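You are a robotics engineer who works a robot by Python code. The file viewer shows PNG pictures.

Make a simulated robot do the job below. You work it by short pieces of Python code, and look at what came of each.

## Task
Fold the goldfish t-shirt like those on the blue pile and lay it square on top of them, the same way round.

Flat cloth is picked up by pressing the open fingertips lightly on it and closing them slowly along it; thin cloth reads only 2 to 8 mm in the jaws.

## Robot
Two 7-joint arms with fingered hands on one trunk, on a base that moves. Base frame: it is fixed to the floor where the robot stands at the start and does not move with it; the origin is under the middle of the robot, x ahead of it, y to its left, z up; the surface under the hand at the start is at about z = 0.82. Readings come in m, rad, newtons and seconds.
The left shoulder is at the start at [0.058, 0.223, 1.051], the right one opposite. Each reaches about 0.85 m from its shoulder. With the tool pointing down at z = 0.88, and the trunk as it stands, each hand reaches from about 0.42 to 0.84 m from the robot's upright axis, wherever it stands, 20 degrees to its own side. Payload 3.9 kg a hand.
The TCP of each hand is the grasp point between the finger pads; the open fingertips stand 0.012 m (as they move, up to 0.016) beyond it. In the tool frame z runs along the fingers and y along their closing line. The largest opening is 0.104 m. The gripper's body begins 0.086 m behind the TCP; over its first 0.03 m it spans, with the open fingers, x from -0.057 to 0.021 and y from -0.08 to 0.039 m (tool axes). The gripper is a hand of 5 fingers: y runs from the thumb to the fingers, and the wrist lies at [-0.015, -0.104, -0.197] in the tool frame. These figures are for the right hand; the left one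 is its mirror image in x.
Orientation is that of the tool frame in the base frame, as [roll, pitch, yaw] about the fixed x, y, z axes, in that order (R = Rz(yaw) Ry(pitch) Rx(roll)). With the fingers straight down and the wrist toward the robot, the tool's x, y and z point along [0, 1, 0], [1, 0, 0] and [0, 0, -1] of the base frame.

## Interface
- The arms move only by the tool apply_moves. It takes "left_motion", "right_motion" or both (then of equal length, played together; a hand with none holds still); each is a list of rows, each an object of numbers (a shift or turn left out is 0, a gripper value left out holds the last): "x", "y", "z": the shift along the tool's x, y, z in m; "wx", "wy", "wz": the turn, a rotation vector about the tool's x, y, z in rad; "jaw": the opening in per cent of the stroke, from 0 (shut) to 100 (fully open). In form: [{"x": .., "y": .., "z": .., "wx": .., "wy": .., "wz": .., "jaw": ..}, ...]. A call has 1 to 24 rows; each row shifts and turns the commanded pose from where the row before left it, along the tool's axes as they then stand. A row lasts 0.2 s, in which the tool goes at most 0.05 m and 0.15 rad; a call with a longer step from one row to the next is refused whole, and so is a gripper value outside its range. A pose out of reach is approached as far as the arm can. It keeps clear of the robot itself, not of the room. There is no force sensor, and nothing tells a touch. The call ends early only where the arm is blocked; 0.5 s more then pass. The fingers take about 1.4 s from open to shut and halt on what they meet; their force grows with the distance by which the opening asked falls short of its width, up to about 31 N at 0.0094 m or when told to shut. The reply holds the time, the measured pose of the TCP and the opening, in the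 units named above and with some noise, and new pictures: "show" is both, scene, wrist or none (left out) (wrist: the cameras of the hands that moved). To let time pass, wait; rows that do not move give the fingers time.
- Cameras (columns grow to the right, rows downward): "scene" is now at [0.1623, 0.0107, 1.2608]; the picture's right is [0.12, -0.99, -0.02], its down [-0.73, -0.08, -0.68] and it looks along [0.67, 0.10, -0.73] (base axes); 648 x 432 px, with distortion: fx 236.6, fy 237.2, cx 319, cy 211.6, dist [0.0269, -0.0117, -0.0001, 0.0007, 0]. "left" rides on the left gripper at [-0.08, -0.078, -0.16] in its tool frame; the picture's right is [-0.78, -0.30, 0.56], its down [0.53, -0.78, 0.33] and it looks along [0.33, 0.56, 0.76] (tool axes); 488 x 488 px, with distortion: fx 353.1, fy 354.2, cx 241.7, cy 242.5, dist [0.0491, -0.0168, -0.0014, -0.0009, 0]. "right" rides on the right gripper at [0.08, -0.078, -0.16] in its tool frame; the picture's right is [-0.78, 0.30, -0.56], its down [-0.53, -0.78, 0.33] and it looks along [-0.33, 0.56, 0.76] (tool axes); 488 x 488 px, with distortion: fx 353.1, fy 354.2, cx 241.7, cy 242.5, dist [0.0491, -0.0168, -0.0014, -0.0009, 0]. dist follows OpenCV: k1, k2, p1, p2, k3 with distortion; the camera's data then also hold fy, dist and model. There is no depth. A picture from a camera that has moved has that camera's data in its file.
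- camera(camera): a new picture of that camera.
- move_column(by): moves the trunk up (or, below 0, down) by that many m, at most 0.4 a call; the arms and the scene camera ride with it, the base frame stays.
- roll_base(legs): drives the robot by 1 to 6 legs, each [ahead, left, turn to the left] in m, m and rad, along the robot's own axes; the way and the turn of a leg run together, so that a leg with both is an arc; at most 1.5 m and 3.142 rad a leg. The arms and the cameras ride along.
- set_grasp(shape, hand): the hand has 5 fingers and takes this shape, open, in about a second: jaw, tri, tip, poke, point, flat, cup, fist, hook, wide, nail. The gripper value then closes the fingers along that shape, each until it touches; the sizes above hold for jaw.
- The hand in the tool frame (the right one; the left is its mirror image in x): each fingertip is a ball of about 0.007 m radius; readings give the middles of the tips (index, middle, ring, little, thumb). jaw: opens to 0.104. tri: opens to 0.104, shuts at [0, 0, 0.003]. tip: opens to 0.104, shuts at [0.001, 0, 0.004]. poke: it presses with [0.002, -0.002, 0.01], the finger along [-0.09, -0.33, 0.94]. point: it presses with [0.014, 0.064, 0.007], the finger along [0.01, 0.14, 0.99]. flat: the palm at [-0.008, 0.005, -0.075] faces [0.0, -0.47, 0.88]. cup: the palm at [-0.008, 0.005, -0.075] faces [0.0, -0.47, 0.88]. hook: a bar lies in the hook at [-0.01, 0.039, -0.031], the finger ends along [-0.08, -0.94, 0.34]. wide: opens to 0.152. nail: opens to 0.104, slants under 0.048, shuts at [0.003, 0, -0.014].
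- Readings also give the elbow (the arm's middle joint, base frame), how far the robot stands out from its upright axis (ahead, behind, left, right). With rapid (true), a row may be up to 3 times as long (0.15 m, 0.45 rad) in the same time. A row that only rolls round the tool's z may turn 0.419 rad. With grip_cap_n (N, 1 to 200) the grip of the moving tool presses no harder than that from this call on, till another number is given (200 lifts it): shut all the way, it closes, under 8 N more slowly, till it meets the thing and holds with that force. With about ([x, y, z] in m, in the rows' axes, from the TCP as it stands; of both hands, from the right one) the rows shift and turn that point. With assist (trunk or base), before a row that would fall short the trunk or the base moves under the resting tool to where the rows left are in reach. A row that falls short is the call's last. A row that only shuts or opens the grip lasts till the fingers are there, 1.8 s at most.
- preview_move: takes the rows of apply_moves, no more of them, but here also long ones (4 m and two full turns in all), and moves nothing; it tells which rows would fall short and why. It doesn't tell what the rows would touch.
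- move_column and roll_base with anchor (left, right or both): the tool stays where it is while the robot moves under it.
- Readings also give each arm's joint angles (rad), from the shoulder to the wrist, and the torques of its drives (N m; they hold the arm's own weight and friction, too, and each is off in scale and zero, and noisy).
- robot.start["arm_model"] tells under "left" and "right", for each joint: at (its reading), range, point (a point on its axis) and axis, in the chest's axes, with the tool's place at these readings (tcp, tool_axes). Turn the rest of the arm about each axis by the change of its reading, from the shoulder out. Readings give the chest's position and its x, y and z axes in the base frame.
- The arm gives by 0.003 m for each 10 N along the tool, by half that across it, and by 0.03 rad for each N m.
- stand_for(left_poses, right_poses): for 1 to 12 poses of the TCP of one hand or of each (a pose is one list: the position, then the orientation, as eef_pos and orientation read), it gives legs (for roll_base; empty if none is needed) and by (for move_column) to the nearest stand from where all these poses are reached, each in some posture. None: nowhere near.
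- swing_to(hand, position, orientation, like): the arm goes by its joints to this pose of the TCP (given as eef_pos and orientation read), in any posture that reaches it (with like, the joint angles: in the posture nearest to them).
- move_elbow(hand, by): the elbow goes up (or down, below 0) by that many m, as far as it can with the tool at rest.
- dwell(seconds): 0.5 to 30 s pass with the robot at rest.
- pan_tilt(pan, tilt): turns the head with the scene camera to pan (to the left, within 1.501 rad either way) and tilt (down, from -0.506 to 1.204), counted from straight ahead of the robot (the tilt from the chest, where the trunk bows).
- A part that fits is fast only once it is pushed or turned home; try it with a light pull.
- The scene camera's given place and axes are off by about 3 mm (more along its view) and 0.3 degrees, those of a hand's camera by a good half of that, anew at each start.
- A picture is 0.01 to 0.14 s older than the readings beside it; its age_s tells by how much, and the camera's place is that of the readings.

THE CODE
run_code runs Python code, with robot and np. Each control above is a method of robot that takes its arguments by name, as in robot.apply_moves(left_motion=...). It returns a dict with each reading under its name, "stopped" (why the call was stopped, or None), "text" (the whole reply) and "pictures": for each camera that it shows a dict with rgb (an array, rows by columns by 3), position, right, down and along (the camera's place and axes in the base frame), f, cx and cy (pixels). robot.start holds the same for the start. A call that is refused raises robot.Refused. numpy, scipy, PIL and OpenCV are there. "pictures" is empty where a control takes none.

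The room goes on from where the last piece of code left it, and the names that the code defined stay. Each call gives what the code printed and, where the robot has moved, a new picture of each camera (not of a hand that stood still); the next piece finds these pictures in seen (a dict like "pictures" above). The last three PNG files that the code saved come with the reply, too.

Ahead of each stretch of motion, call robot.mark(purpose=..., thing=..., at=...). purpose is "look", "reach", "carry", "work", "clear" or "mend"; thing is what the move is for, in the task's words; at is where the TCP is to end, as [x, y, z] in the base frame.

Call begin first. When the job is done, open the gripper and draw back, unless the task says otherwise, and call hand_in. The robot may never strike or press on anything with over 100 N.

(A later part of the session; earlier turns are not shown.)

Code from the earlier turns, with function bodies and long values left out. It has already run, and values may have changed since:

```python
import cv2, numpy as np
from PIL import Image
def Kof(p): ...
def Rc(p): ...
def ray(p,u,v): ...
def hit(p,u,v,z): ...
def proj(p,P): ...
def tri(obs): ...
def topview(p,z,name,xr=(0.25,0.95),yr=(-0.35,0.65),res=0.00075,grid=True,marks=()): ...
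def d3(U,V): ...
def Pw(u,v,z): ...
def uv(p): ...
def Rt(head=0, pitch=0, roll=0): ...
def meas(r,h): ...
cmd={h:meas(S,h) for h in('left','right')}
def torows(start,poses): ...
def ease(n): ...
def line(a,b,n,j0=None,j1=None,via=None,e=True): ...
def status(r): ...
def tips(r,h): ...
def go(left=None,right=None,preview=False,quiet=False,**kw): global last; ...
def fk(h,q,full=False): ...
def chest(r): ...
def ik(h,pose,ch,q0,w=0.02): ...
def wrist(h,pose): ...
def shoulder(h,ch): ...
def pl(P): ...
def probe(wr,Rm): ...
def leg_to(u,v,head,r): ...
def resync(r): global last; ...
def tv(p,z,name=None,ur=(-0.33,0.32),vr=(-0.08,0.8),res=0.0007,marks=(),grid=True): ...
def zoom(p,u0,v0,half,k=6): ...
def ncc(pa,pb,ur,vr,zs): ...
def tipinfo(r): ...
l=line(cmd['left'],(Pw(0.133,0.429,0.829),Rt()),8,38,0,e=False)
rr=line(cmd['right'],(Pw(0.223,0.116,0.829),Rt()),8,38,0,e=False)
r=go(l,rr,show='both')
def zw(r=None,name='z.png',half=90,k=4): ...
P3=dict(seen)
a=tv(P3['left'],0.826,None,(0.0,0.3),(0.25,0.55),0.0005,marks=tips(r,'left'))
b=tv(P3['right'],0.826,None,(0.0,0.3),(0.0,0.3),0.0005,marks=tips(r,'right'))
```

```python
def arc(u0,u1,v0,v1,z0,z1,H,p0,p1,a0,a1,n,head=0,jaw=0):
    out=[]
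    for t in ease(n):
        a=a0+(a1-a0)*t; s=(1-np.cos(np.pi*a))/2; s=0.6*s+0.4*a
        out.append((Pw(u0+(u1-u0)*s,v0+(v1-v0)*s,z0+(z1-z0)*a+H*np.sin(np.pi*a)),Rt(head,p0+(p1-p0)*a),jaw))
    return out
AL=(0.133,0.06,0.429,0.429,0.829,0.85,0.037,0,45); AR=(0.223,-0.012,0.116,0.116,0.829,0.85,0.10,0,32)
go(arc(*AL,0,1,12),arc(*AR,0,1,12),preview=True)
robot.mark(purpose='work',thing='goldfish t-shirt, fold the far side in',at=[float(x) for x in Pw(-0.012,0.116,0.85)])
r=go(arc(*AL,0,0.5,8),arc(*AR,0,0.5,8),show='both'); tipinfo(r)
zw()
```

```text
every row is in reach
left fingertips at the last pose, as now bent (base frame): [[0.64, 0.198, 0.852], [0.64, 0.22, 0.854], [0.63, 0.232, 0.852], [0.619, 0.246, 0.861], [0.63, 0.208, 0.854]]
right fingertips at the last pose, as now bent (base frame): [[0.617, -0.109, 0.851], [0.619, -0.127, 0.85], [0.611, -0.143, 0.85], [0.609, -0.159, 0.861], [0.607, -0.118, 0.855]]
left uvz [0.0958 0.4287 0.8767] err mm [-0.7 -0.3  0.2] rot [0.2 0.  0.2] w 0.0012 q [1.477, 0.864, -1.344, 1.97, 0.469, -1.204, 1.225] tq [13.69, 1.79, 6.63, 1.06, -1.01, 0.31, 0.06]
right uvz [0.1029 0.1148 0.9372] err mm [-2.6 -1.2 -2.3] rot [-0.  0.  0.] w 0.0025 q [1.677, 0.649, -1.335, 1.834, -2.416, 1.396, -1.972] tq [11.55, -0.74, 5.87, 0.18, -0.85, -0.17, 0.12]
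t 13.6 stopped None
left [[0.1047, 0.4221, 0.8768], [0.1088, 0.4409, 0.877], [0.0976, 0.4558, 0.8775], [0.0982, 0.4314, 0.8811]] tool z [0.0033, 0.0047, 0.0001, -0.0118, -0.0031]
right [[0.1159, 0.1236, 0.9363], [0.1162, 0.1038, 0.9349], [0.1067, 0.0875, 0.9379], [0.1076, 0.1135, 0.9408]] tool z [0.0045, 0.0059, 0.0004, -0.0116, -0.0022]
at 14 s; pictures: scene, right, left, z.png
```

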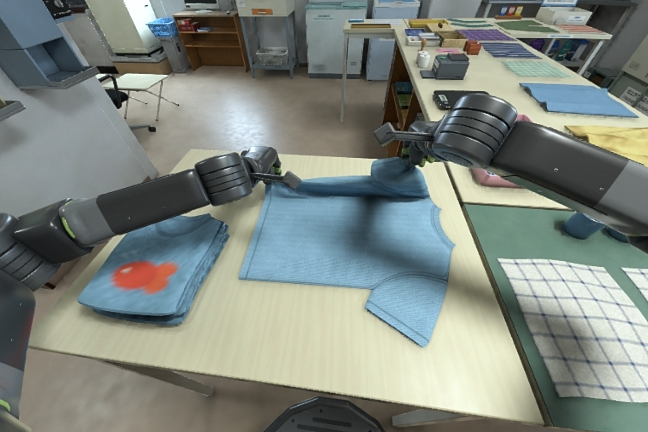

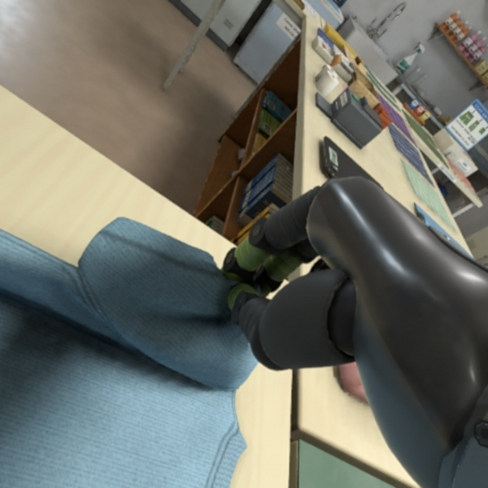

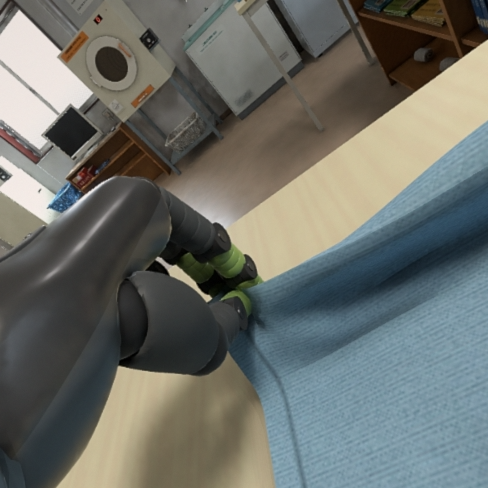

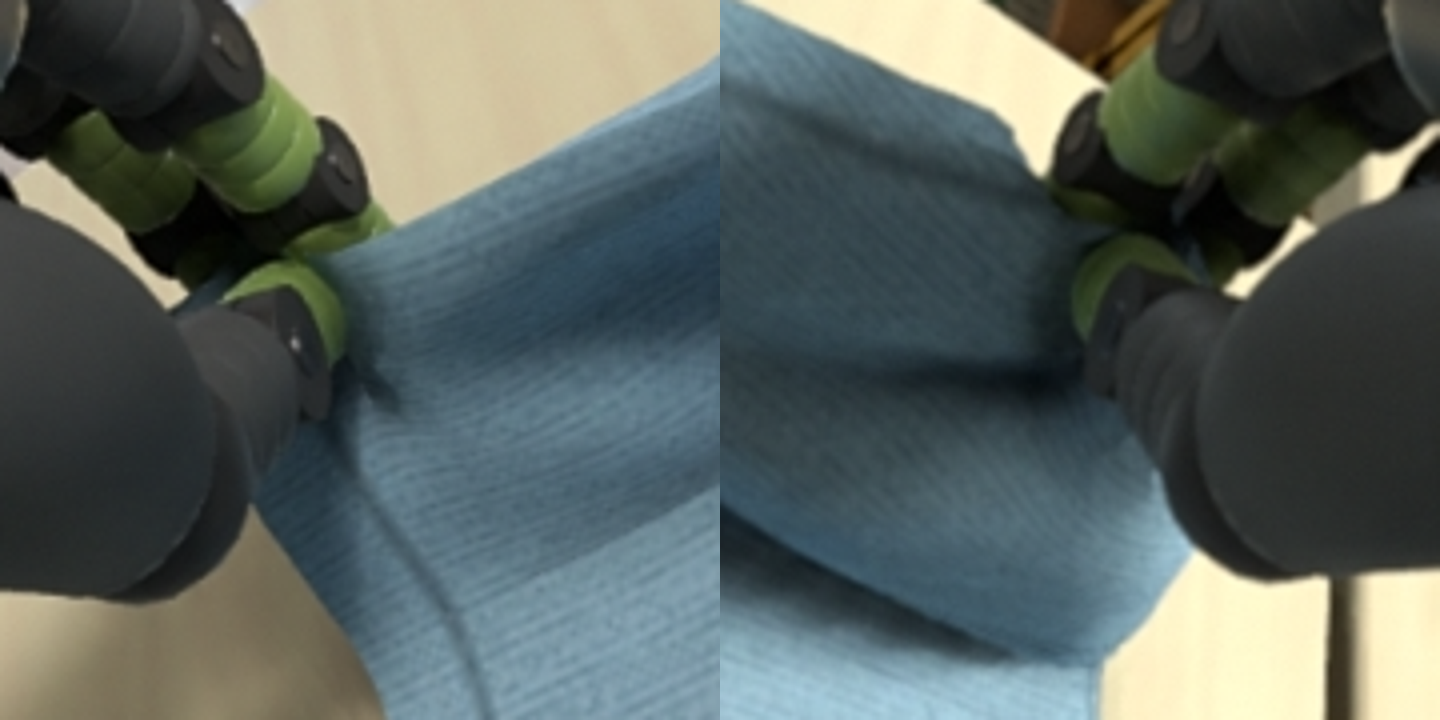

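```python
print(r['left_elbow'],r['right_elbow'])
def arc2(A,pm,pe,n,a0=0.5,head=0):
    A=list(A); A[7]=pm-(pe-pm)*a0/(1-a0); A[8]=pe
    return arc(*A,a0,1,n,head)
r=go(arc2(AL,22.5,36,8),arc2(AR,16,32,8),show='both'); tipinfo(r); print(r['left_elbow'],r['right_elbow'])
tv(r['pictures']['scene'],0.828,'tv.png',vr=(-0.08,0.55),res=0.0006);
```

```text
[0.2973, 0.4294, 0.9961] [0.4755, -0.4159, 1.0415]
left uvz [0.0598 0.4276 0.8491] err mm [-0.2 -1.4 -0.9] rot [ 0.1 -0.2  0.2] w 0.0012 q [1.29, 0.948, -1.412, 2.162, -0.026, -1.208, 1.487] tq [11.32, 3.09, 6.1, 2.13, -1.03, 0.05, 0.06]
right uvz [-0.0136  0.1164  0.8496] err mm [-1.6  0.4 -0.4] rot [-0.   0.1 -0.3] w 0.002 q [2.297, 0.335, -2.559, 2.363, -2.857, 1.435, -0.648] tq [8.87, -1.36, 3.65, -0.7, -0.47, 0.88, 0.04]
t 16.4 stopped None
left [[0.0683, 0.4209, 0.8513], [0.0722, 0.4397, 0.8525], [0.0613, 0.4546, 0.8502], [0.0611, 0.4303, 0.8539]] tool z [0.0033, 0.0047, 0.0001, -0.0118, -0.0031]
right [[-0.0008, 0.1251, 0.8523], [-0.0001, 0.1043, 0.8514], [-0.0104, 0.0891, 0.8513], [-0.0101, 0.1151, 0.8544]] tool z [0.0045, 0.0057, 0.0004, -0.0116, -0.0022]
[0.2591, 0.4388, 0.9638] [0.4653, -0.3377, 1.2021]
at 16 s; pictures: scene, right, left, tv.png
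```

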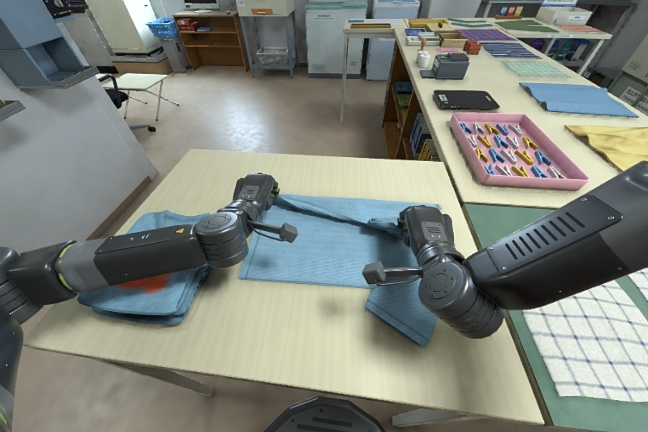

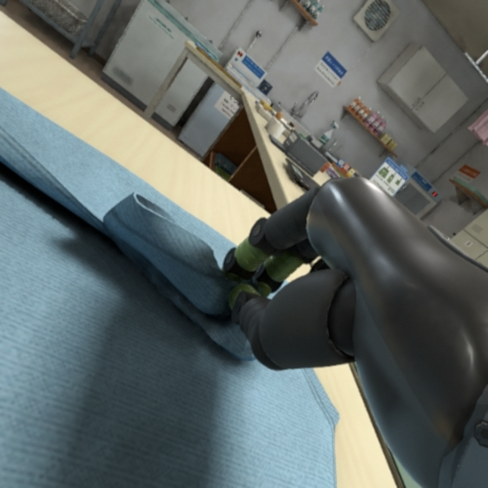

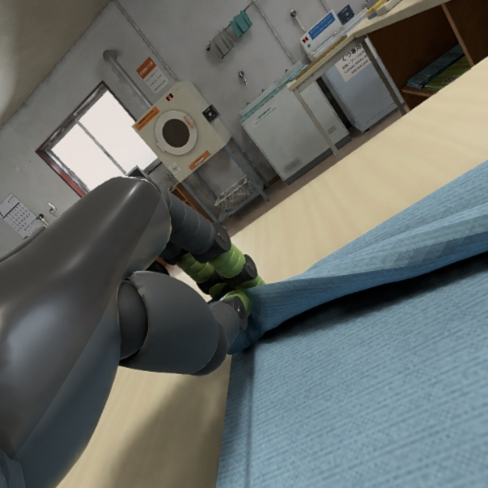

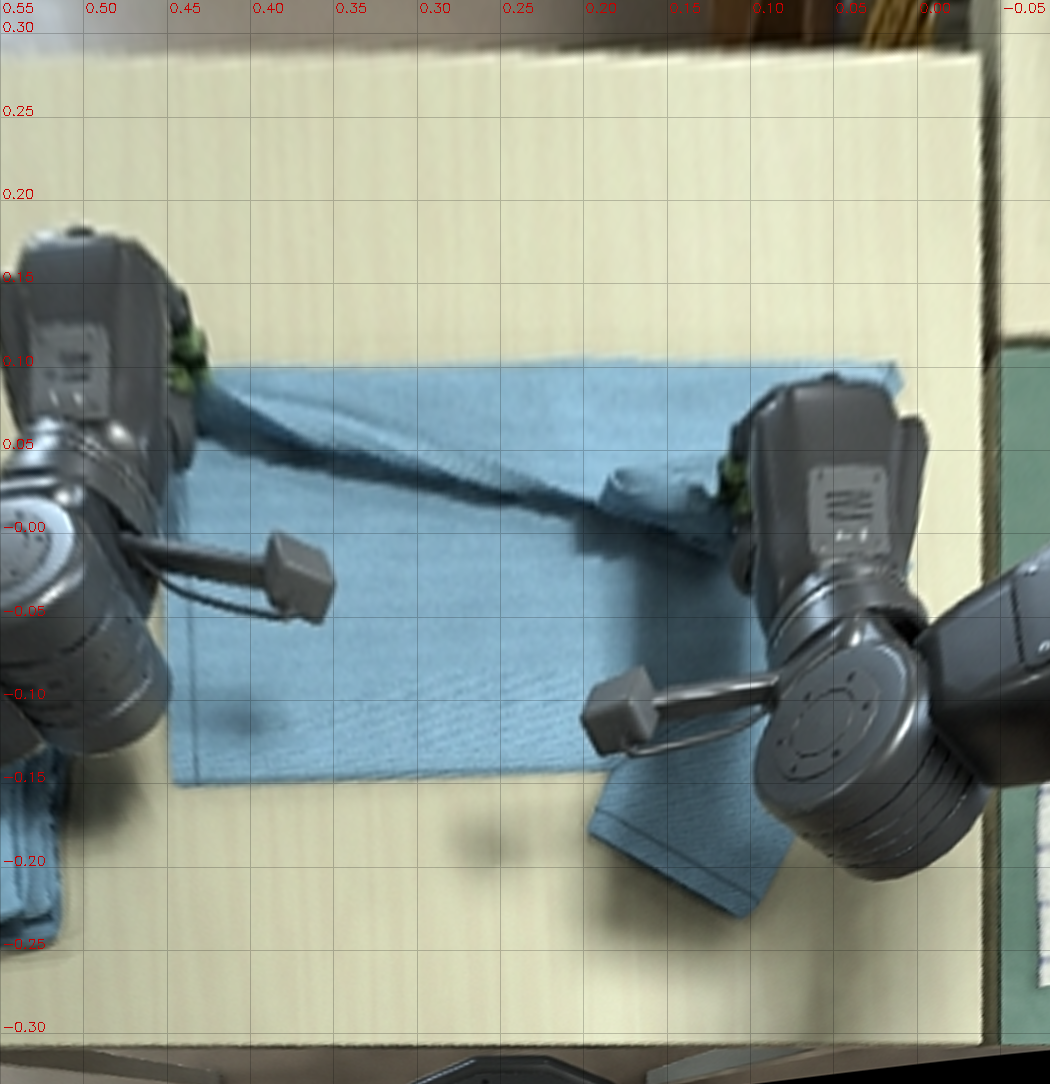

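```python
robot.mark(purpose='mend',thing='goldfish t-shirt, far fold too deep',at=[float(x) for x in Pw(0.075,0.116,0.925)])
l=line(cmd['left'],(Pw(0.088,0.431,0.868),Rt(0,32)),7,0,0,via=Pw(0.07,0.43,0.866))
rr=line(cmd['right'],(Pw(0.085,0.116,0.93),Rt(0,26)),7,0,0,via=Pw(0.015,0.116,0.92))
r=go(l,rr,show='both')
tv(r['pictures']['scene'],0.828,'tv.png',vr=(-0.08,0.55),res=0.0006);
```

```text
left uvz [0.0888 0.4308 0.8675] err mm [ 0.8 -0.2 -0.5] rot [-0.  -0.3  0.2] w 0.0012 q [1.388, 0.915, -1.382, 2.066, 0.171, -1.168, 1.386] tq [11.83, 2.65, 6.51, 1.92, -1.07, 0.17, 0.06]
right uvz [0.083  0.1155 0.9308] err mm [-2.  -0.5  0.8] rot [ 0.  -0.3  0. ] w 0.002 q [2.314, 0.576, -2.234, 2.032, -2.522, 1.066, -1.255] tq [10.32, -1.59, 4.75, -2.12, -0.87, 0.33, 0.04]
t 19.0 stopped None
at 19 s; pictures: scene, right, left, tv.png
```

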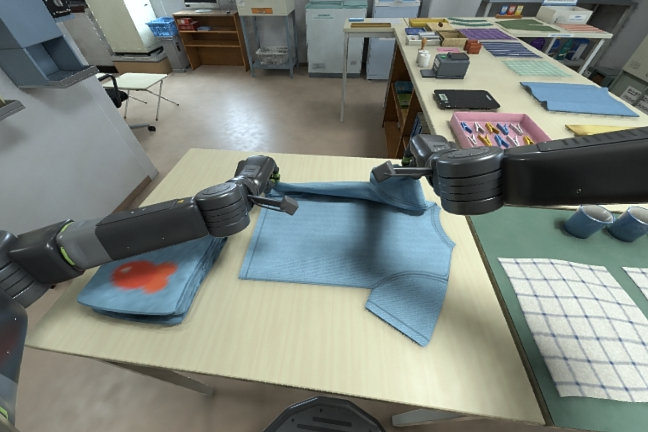

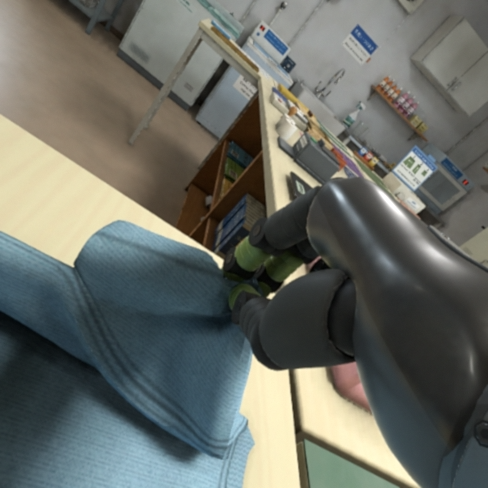

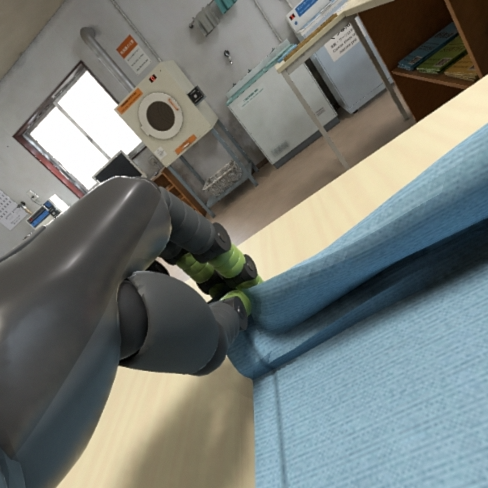

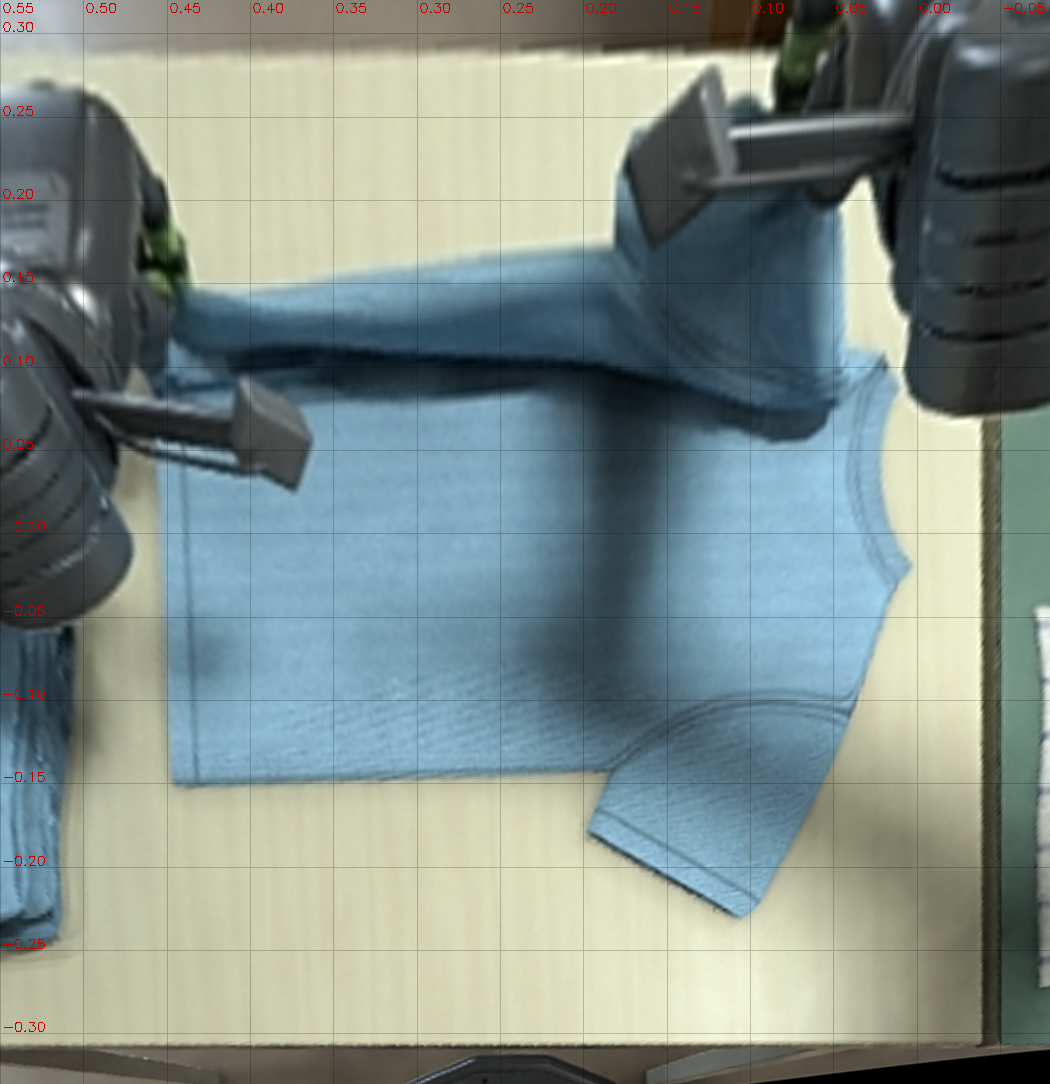

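```python
robot.mark(purpose='mend',thing='goldfish t-shirt, far fold too deep',at=[float(x) for x in Pw(0.17,0.116,0.935)])
l=line(cmd['left'],(Pw(0.14,0.431,0.866),Rt(0,22)),8,0,0,via=Pw(0.105,0.431,0.915))
rr=line(cmd['right'],(Pw(0.17,0.116,0.935),Rt(0,18)),8,0,0,via=Pw(0.115,0.116,1.015))
r=go(l,rr,show='both')
tv(r['pictures']['scene'],0.828,'tv.png',vr=(-0.08,0.55),res=0.0006);
```

```text
left uvz [0.1404 0.4296 0.8671] err mm [ 0.4 -1.4  1.1] rot [ 0.  -0.3  0.1] w 0.0012 q [1.487, 0.794, -1.36, 1.787, 0.487, -1.1, 1.175] tq [13.96, 1.74, 6.39, 1.17, -1.05, 0.38, 0.07]
right uvz [0.1688 0.1151 0.9329] err mm [-1.2 -0.9 -2.1] rot [ 0.3 -0.2  0.2] w 0.0019 q [2.222, 0.471, -2.166, 1.588, -2.173, 0.841, -1.648] tq [12.37, -1.59, 5.07, -3.05, -0.72, 0.07, 0.13]
t 21.4 stopped None
at 21 s; pictures: scene, right, left, tv.png
```

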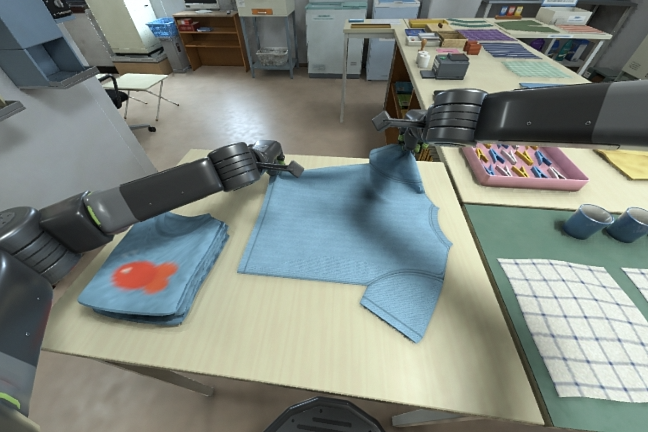

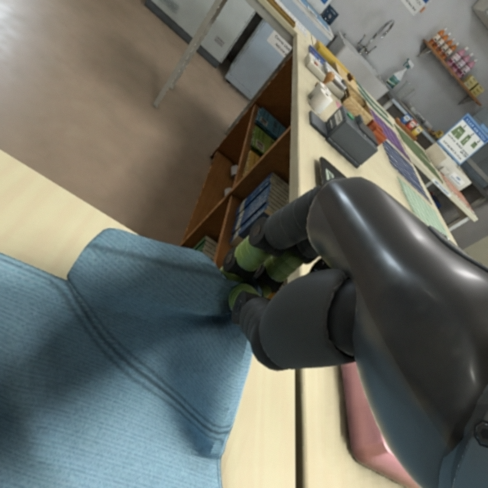

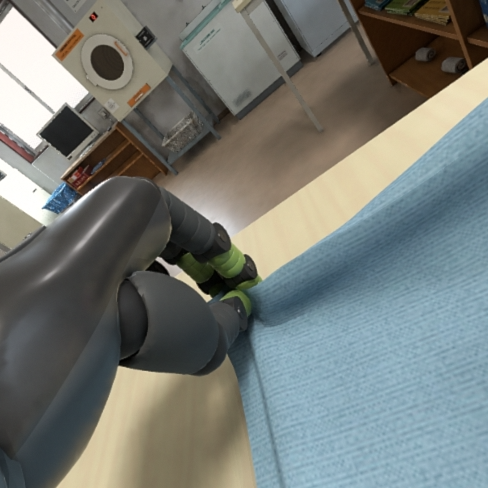

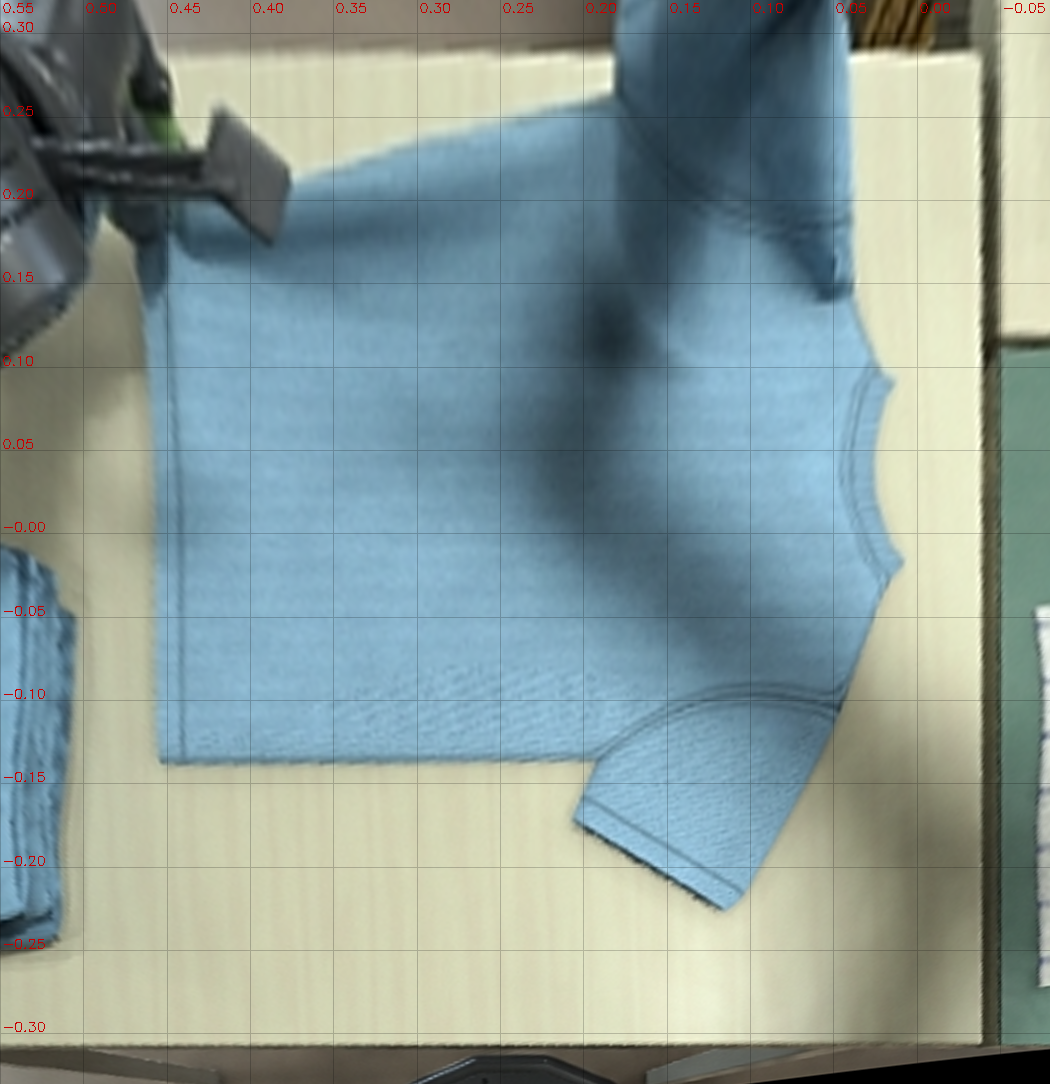

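```python
robot.mark(purpose='work',thing='goldfish t-shirt, fold the far side in',at=[float(x) for x in Pw(0.005,0.121,0.848)])
l=line(cmd['left'],(Pw(0.082,0.434,0.847),Rt(0,36)),10,0,0,via=Pw(0.108,0.433,0.866))
rr=line(cmd['right'],(Pw(0.008,0.121,0.848),Rt(0,34)),10,0,0,via=Pw(0.10,0.12,0.93))
r=go(l,rr,show='both')
tv(r['pictures']['scene'],0.828,'tv.png',vr=(-0.08,0.55),res=0.0006);
```

```text
time_s: 24.1
left_eef_pos: [0.6506, 0.212, 0.8466]
left_orientation: [2.515, -0.002, 1.721]
left_grip_width: 0.0012
left_shape: jaw
left_fingertips: [[-0.0067, 0.0082, 0.0033], [0.0121, 0.0121, 0.0047], [0.027, 0.002, 0.0001], [0.0425, 0.004, -0.0118], [0.0027, 0.0039, -0.0031]]
left_joint angles: [1.288, 0.93, -1.395, 2.079, -0.01, -1.14, 1.47]
left_joint torques: [12.22, 3.34, 6.31, 2.49, -1.04, 0.06, 0.04]
left_elbow: [0.2657, 0.4357, 0.9637]
right_eef_pos: [0.627, -0.1065, 0.8519]
right_orientation: [2.563, 0.002, 1.711]
right_grip_width: 0.0019
right_shape: jaw
right_fingertips: [[0.0088, 0.0123, 0.0045], [-0.0121, 0.0125, 0.0066], [-0.0273, 0.0038, 0.0004], [-0.043, 0.0055, -0.0116], [-0.0013, 0.0055, -0.0022]]
right_joint angles: [2.288, 0.319, -2.559, 2.281, -2.859, 1.386, -0.658]
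right_joint torques: [10.16, -1.31, 3.6, -0.91, -0.46, 0.86, 0.03]
right_elbow: [0.4662, -0.3295, 1.2014]
right hand out of reach, approached as far as the arm can: row 10 (row 10: joint 3, 5 at its end (1 is at the shoulder); short by 0.008 m and 0.017 rad)
left joints allow a turn about the tool's z of: [1.222, -1.222]
right joints allow a turn about the tool's z of: [5.061, 0.0]
trunk travel left (down, up): [-0.175, 0.216]
robot x, y, heading: [0.0898, -0.07, 0.152]
stands out: [0.626, 0.423, 0.542, 0.386]
chest position: [0.1078, -0.0654, 1.0578]
chest axes: [[0.9748, 0.1477, -0.1672], [-0.15, 0.9887, -0.0008], [0.1652, 0.0259, 0.9859]]
head pan, tilt: [0.124, 0.654]
left uvz [0.0815 0.4327 0.8466] err mm [-0.5 -1.3 -0.4] rot [0.1 0.1 0.1] w 0.0012 q [1.288, 0.93, -1.395, 2.079, -0.01, -1.14, 1.47] tq [12.22, 3.34, 6.31, 2.49, -1.04, 0.06, 0.04]
right uvz [0.011  0.1212 0.8519] err mm [3.  0.2 3.9] rot [-0.2  0.8 -0.5] w 0.0019 q [2.288, 0.319, -2.559, 2.281, -2.859, 1.386, -0.658] tq [10.16, -1.31, 3.6, -0.91, -0.46, 0.86, 0.03]
t 24.1 stopped None
at 24 s; pictures: scene, right, left, tv.png
```

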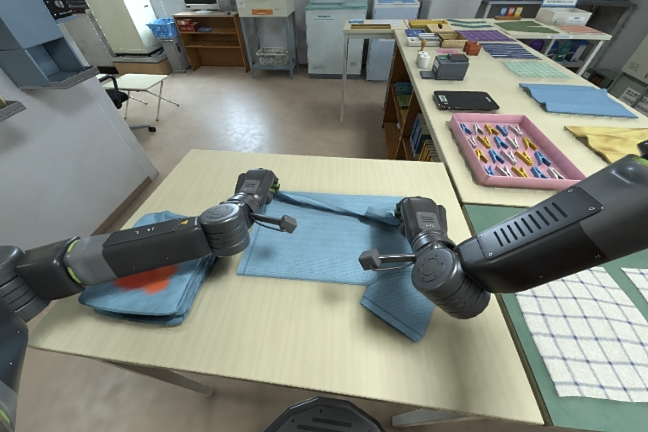

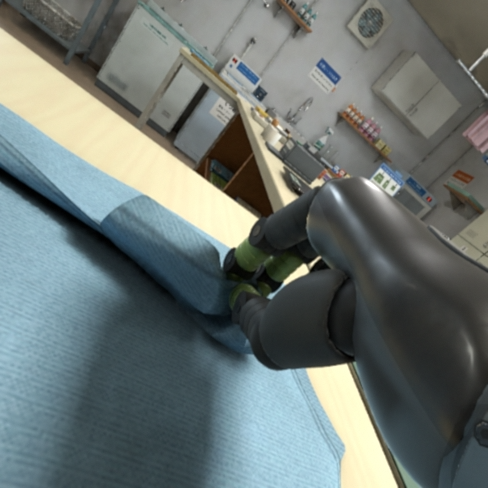

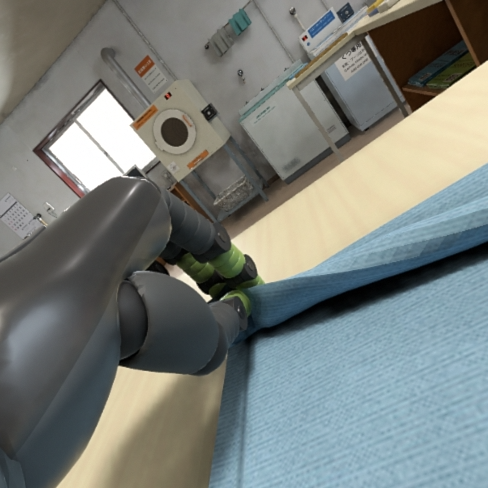

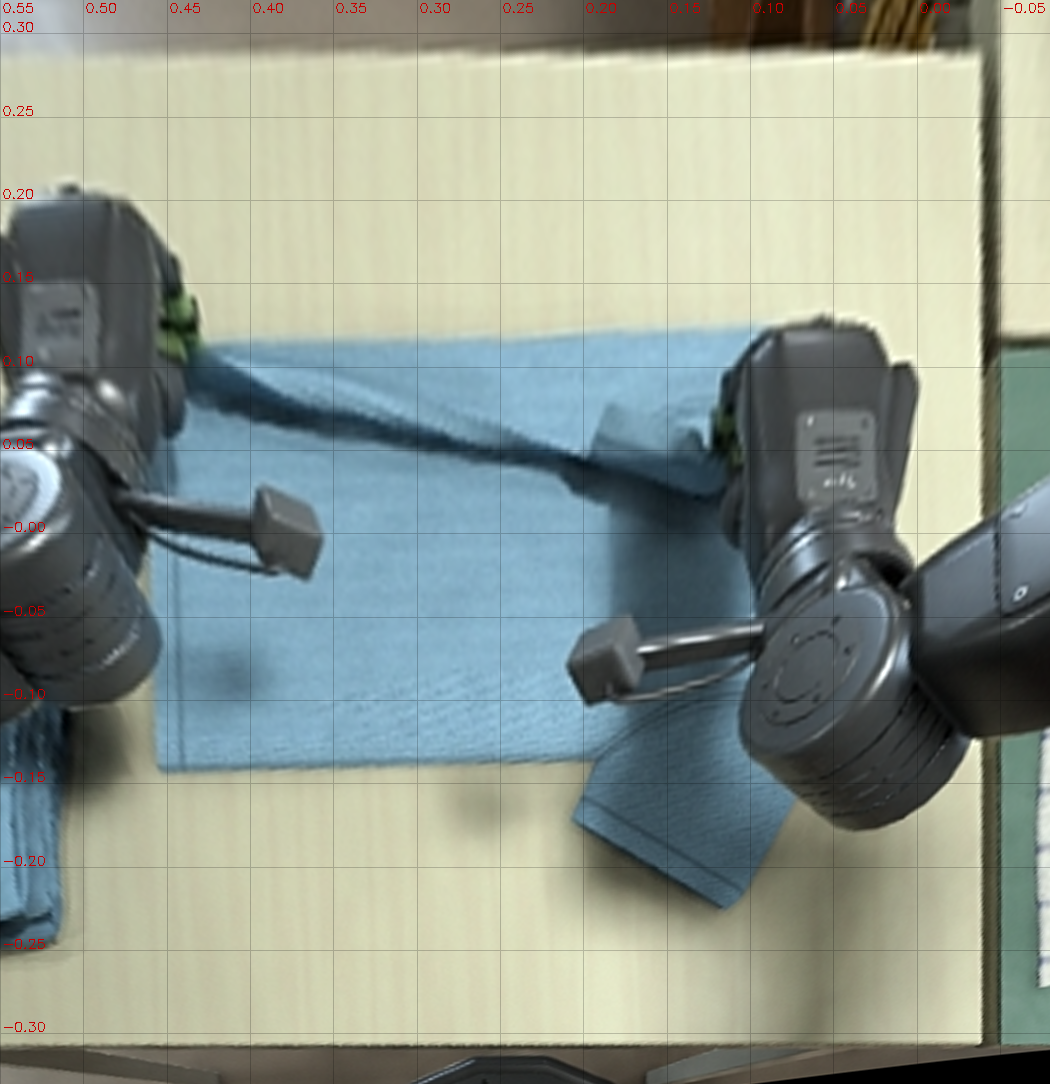

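```python
cmd['right']=meas(r,'right')
l=line(cmd['left'],(Pw(0.073,0.434,0.841),Rt(0,36)),4,0,0)
rr=line(cmd['right'],(Pw(-0.018,0.119,0.842),Rt(0,27)),4,0,0)
pv=go(l,rr,preview=True)
if 'every row' in pv['text']:
    r=go(l,rr,show='both')
    tv(r['pictures']['scene'],0.828,'tv.png',vr=(-0.08,0.55),res=0.0006);
```

```text
every row is in reach
left fingertips at the last pose, as now bent (base frame): [[0.652, 0.206, 0.842], [0.653, 0.226, 0.843], [0.64, 0.239, 0.841], [0.633, 0.253, 0.852], [0.644, 0.215, 0.845]]
right fingertips at the last pose, as now bent (base frame): [[0.611, -0.102, 0.843], [0.616, -0.123, 0.843], [0.607, -0.139, 0.844], [0.605, -0.156, 0.855], [0.604, -0.113, 0.848]]
left uvz [0.0729 0.4347 0.8426] err mm [-0.1  0.7  1.6] rot [ 0.  -0.3  0.1] w 0.0012 q [1.269, 0.944, -1.398, 2.105, -0.042, -1.148, 1.487] tq [11.8, 3.14, 6.14, 1.98, -1.13, -0.05, 0.08]
right uvz [-0.0156  0.1182  0.8422] err mm [ 2.4 -0.8  0.2] rot [-0.1 -0.2  0.2] w 0.0019 q [2.25, 0.438, -2.463, 2.346, -2.801, 1.368, -0.801] tq [9.56, -1.32, 3.51, -0.34, -0.57, 0.75, 0.09]
t 25.4 stopped None
at 25 s; pictures: scene, right, left, tv.png
```

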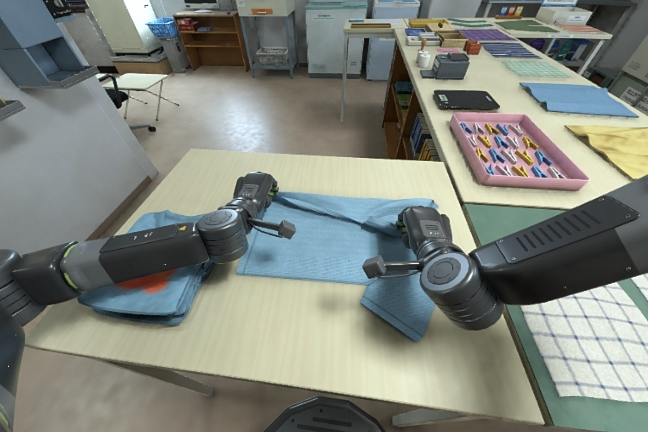

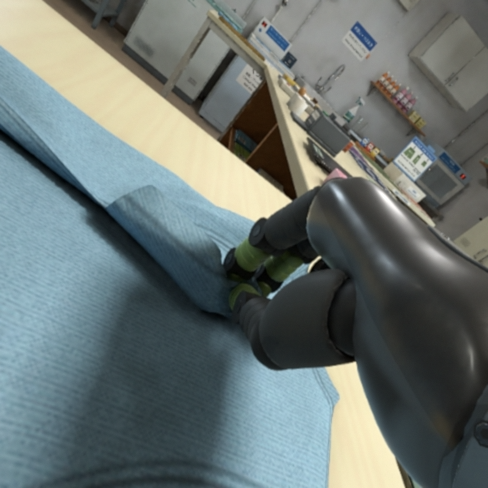

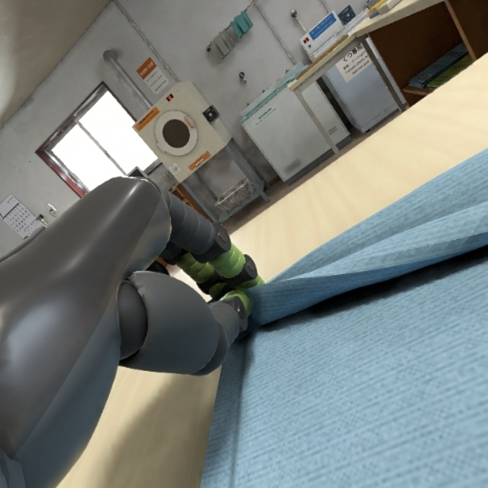

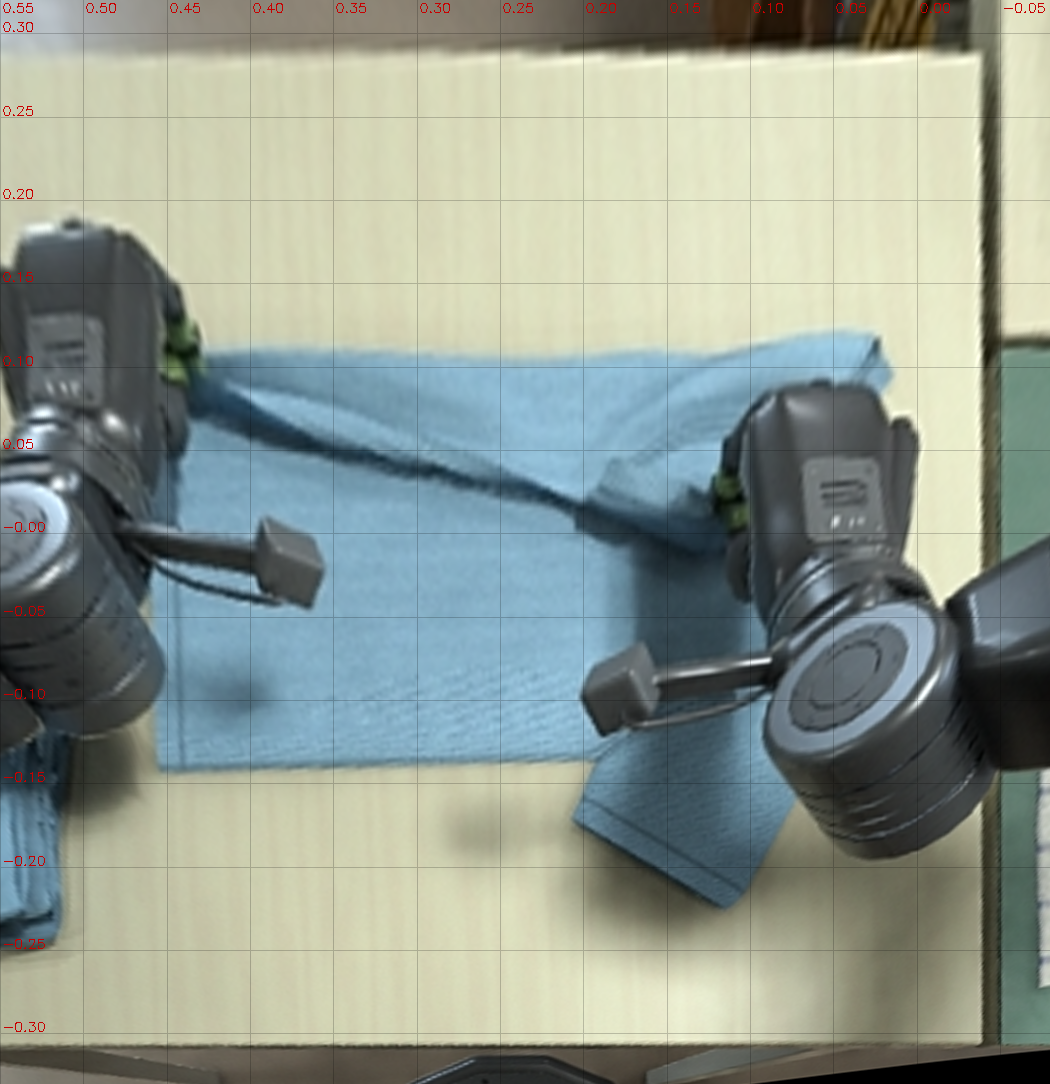

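```python
robot.mark(purpose='mend',thing='goldfish t-shirt, far fold too deep',at=[float(x) for x in Pw(0.018,0.121,0.846)])
l=line(cmd['left'],(Pw(0.086,0.434,0.844),Rt(0,36)),4,0,0)
rr=line(cmd['right'],(Pw(0.018,0.121,0.846),Rt(0,31)),4,0,0)
r=go(l,rr,show='both')
tv(r['pictures']['scene'],0.828,'tv.png',vr=(-0.08,0.55),res=0.0006);
```

```text
left uvz [0.0874 0.4329 0.8417] err mm [ 1.4 -1.1 -2.3] rot [ 0.  -0.3 -0. ] w 0.0012 q [1.29, 0.925, -1.391, 2.065, -0.019, -1.129, 1.471] tq [11.8, 3.18, 6.39, 2.36, -1.13, -0.03, 0.11]
right uvz [0.0182 0.1205 0.8452] err mm [ 0.2 -0.5 -0.8] rot [-0.2  0.   0. ] w 0.0019 q [2.26, 0.391, -2.501, 2.253, -2.85, 1.332, -0.763] tq [9.62, -0.86, 3.88, -1.03, -0.66, 0.86, 0.06]
t 26.9 stopped None
at 27 s; pictures: scene, right, left, tv.png
```

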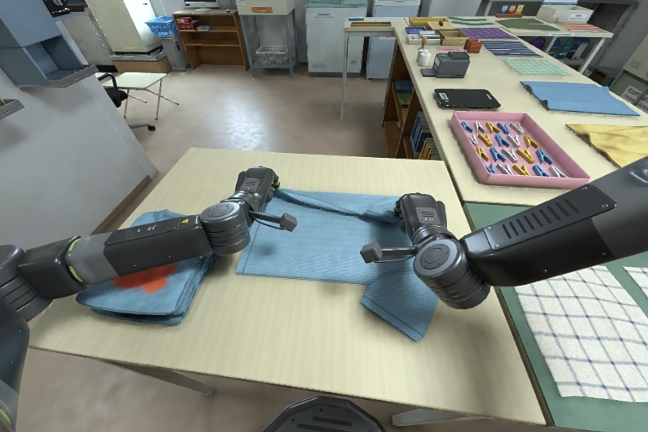

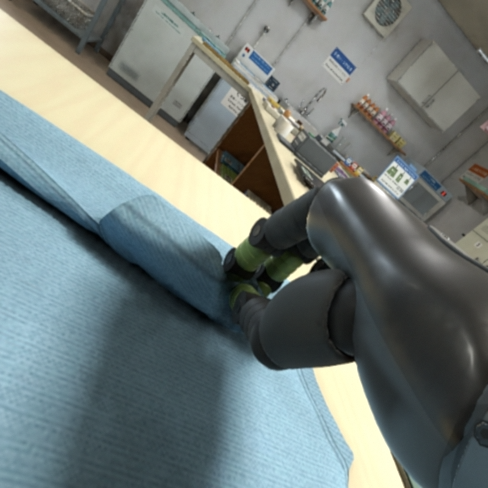

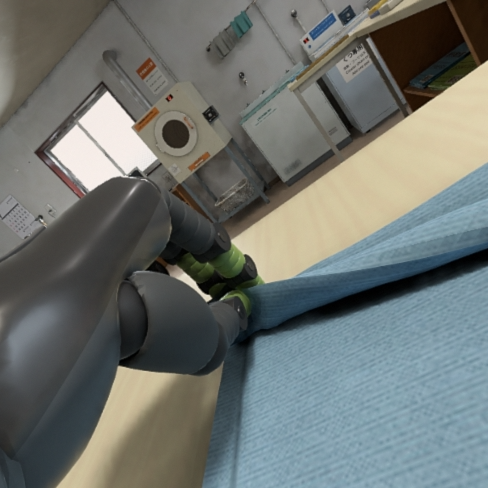

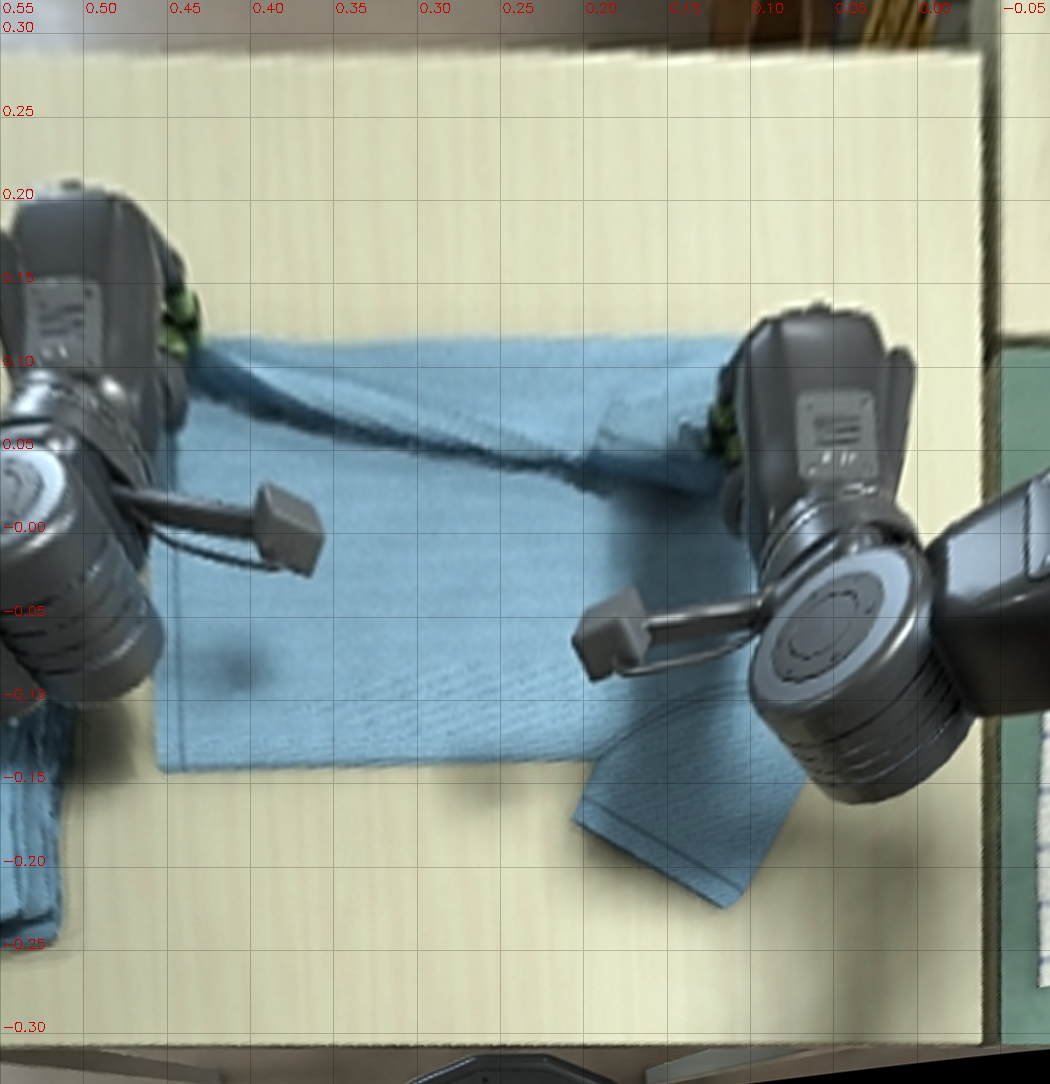

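```python
robot.mark(purpose='clear',thing='goldfish t-shirt, far side',at=[float(x) for x in Pw(-0.035,0.121,0.855)])
l=line(cmd['left'],(Pw(0.08,0.434,0.853),Rt(0,34)),4,0,24)
rr=line(cmd['right'],(Pw(0.011,0.121,0.852),Rt(0,29)),4,0,24)
l+=line(l[-1],(Pw(0.04,0.434,0.855),Rt(0,24)),4,24,24)
rr+=line(rr[-1],(Pw(-0.035,0.121,0.853),Rt(0,18)),4,24,24)
pv=go(l,rr,preview=True)
if 'every row' in pv['text']:
    r=go(l,rr,show='both'); tipinfo(r)
    tv(r['pictures']['scene'],0.828,'tv.png',vr=(-0.08,0.55),res=0.0006);
```

```text
every row is in reach
left fingertips at the last pose, as now bent (base frame): [[0.62, 0.201, 0.854], [0.621, 0.221, 0.854], [0.608, 0.234, 0.855], [0.602, 0.248, 0.867], [0.612, 0.21, 0.858]]
right fingertips at the last pose, as now bent (base frame): [[0.594, -0.103, 0.852], [0.598, -0.123, 0.851], [0.589, -0.14, 0.854], [0.59, -0.156, 0.866], [0.587, -0.114, 0.858]]
left uvz [0.0403 0.4337 0.8534] err mm [ 0.3 -0.3 -1.6] rot [ 0.3 -0.2  0.1] w 0.0234 q [1.384, 0.972, -1.375, 2.185, 0.326, -1.257, 1.347] tq [11.24, 2.73, 6.57, 1.44, -0.98, 0.35, 0.15]
right uvz [-0.033   0.1204  0.8515] err mm [ 2.  -0.6 -1.5] rot [ 0.  -0.3  0. ] w 0.0237 q [2.166, 0.611, -2.215, 2.353, -2.587, 1.332, -1.105] tq [9.23, -2.06, 4.85, -0.66, -0.68, 0.41, 0.05]
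t 29.2 stopped None
left [[0.0601, 0.4271, 0.858], [0.0592, 0.4448, 0.8575], [0.0593, 0.4605, 0.8616], [0.0228, 0.4339, 0.8421]] tool z [0.0039, 0.0041, 0.0004, -0.0117, 0.0031]
right [[-0.0139, 0.126, 0.8542], [-0.0137, 0.1098, 0.8538], [-0.0139, 0.0929, 0.8572], [-0.0513, 0.1208, 0.8425]] tool z [0.0034, 0.0039, 0.0006, -0.0129, 0.0028]
at 29 s; pictures: scene, right, left, tv.png
```

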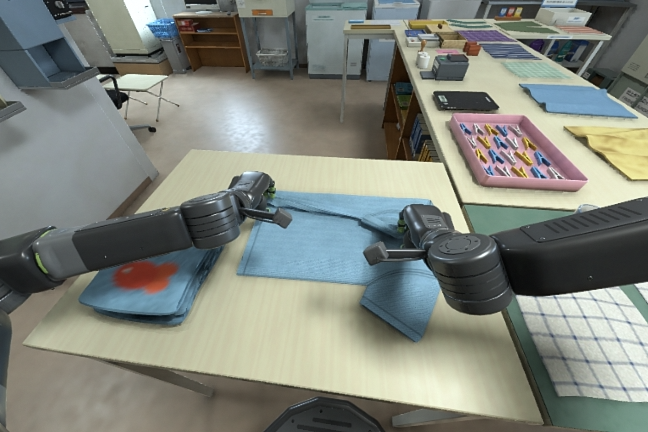

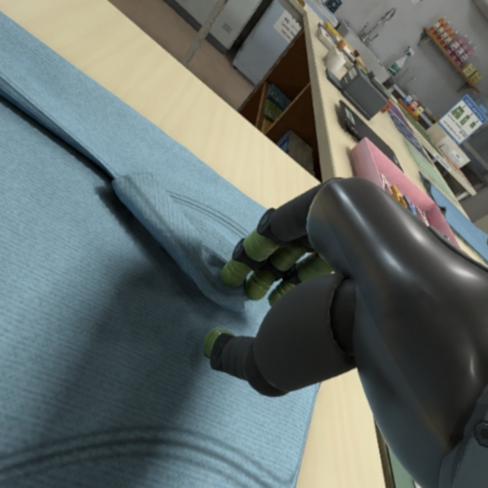

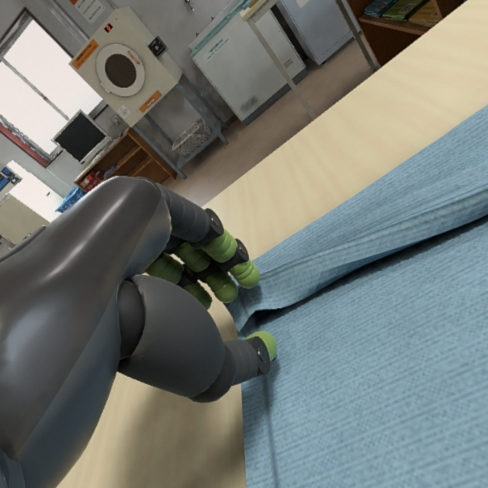

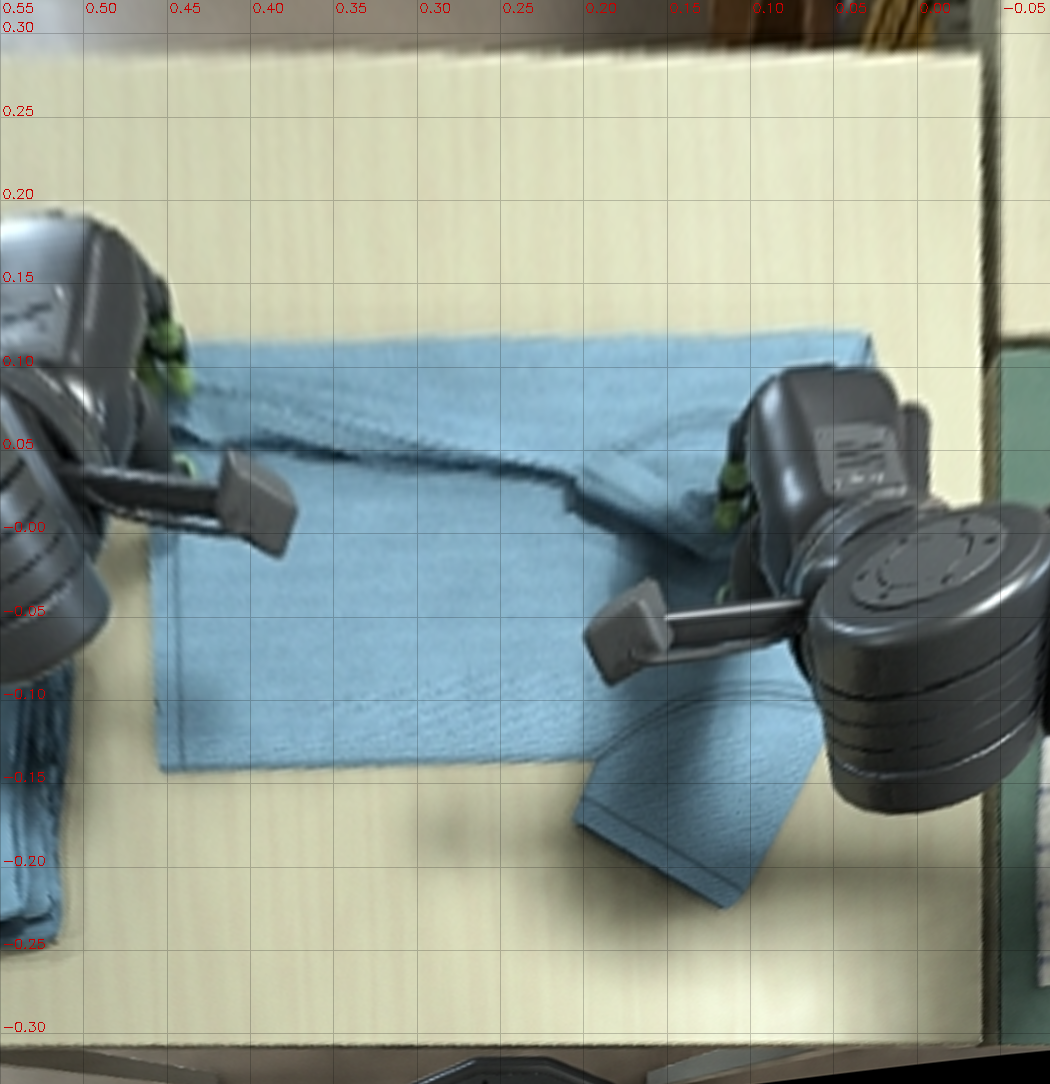

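```python
P4=dict(seen)
Image.fromarray(np.hstack([zoom(P4['right'],190,250,100,4),zoom(P4['left'],310,270,100,4)])).save('a.png')
Image.fromarray(zoom(P4['scene'],385,220,50,9)).save('b.png')
```

```text
at 29 s; pictures: a.png, b.png
```

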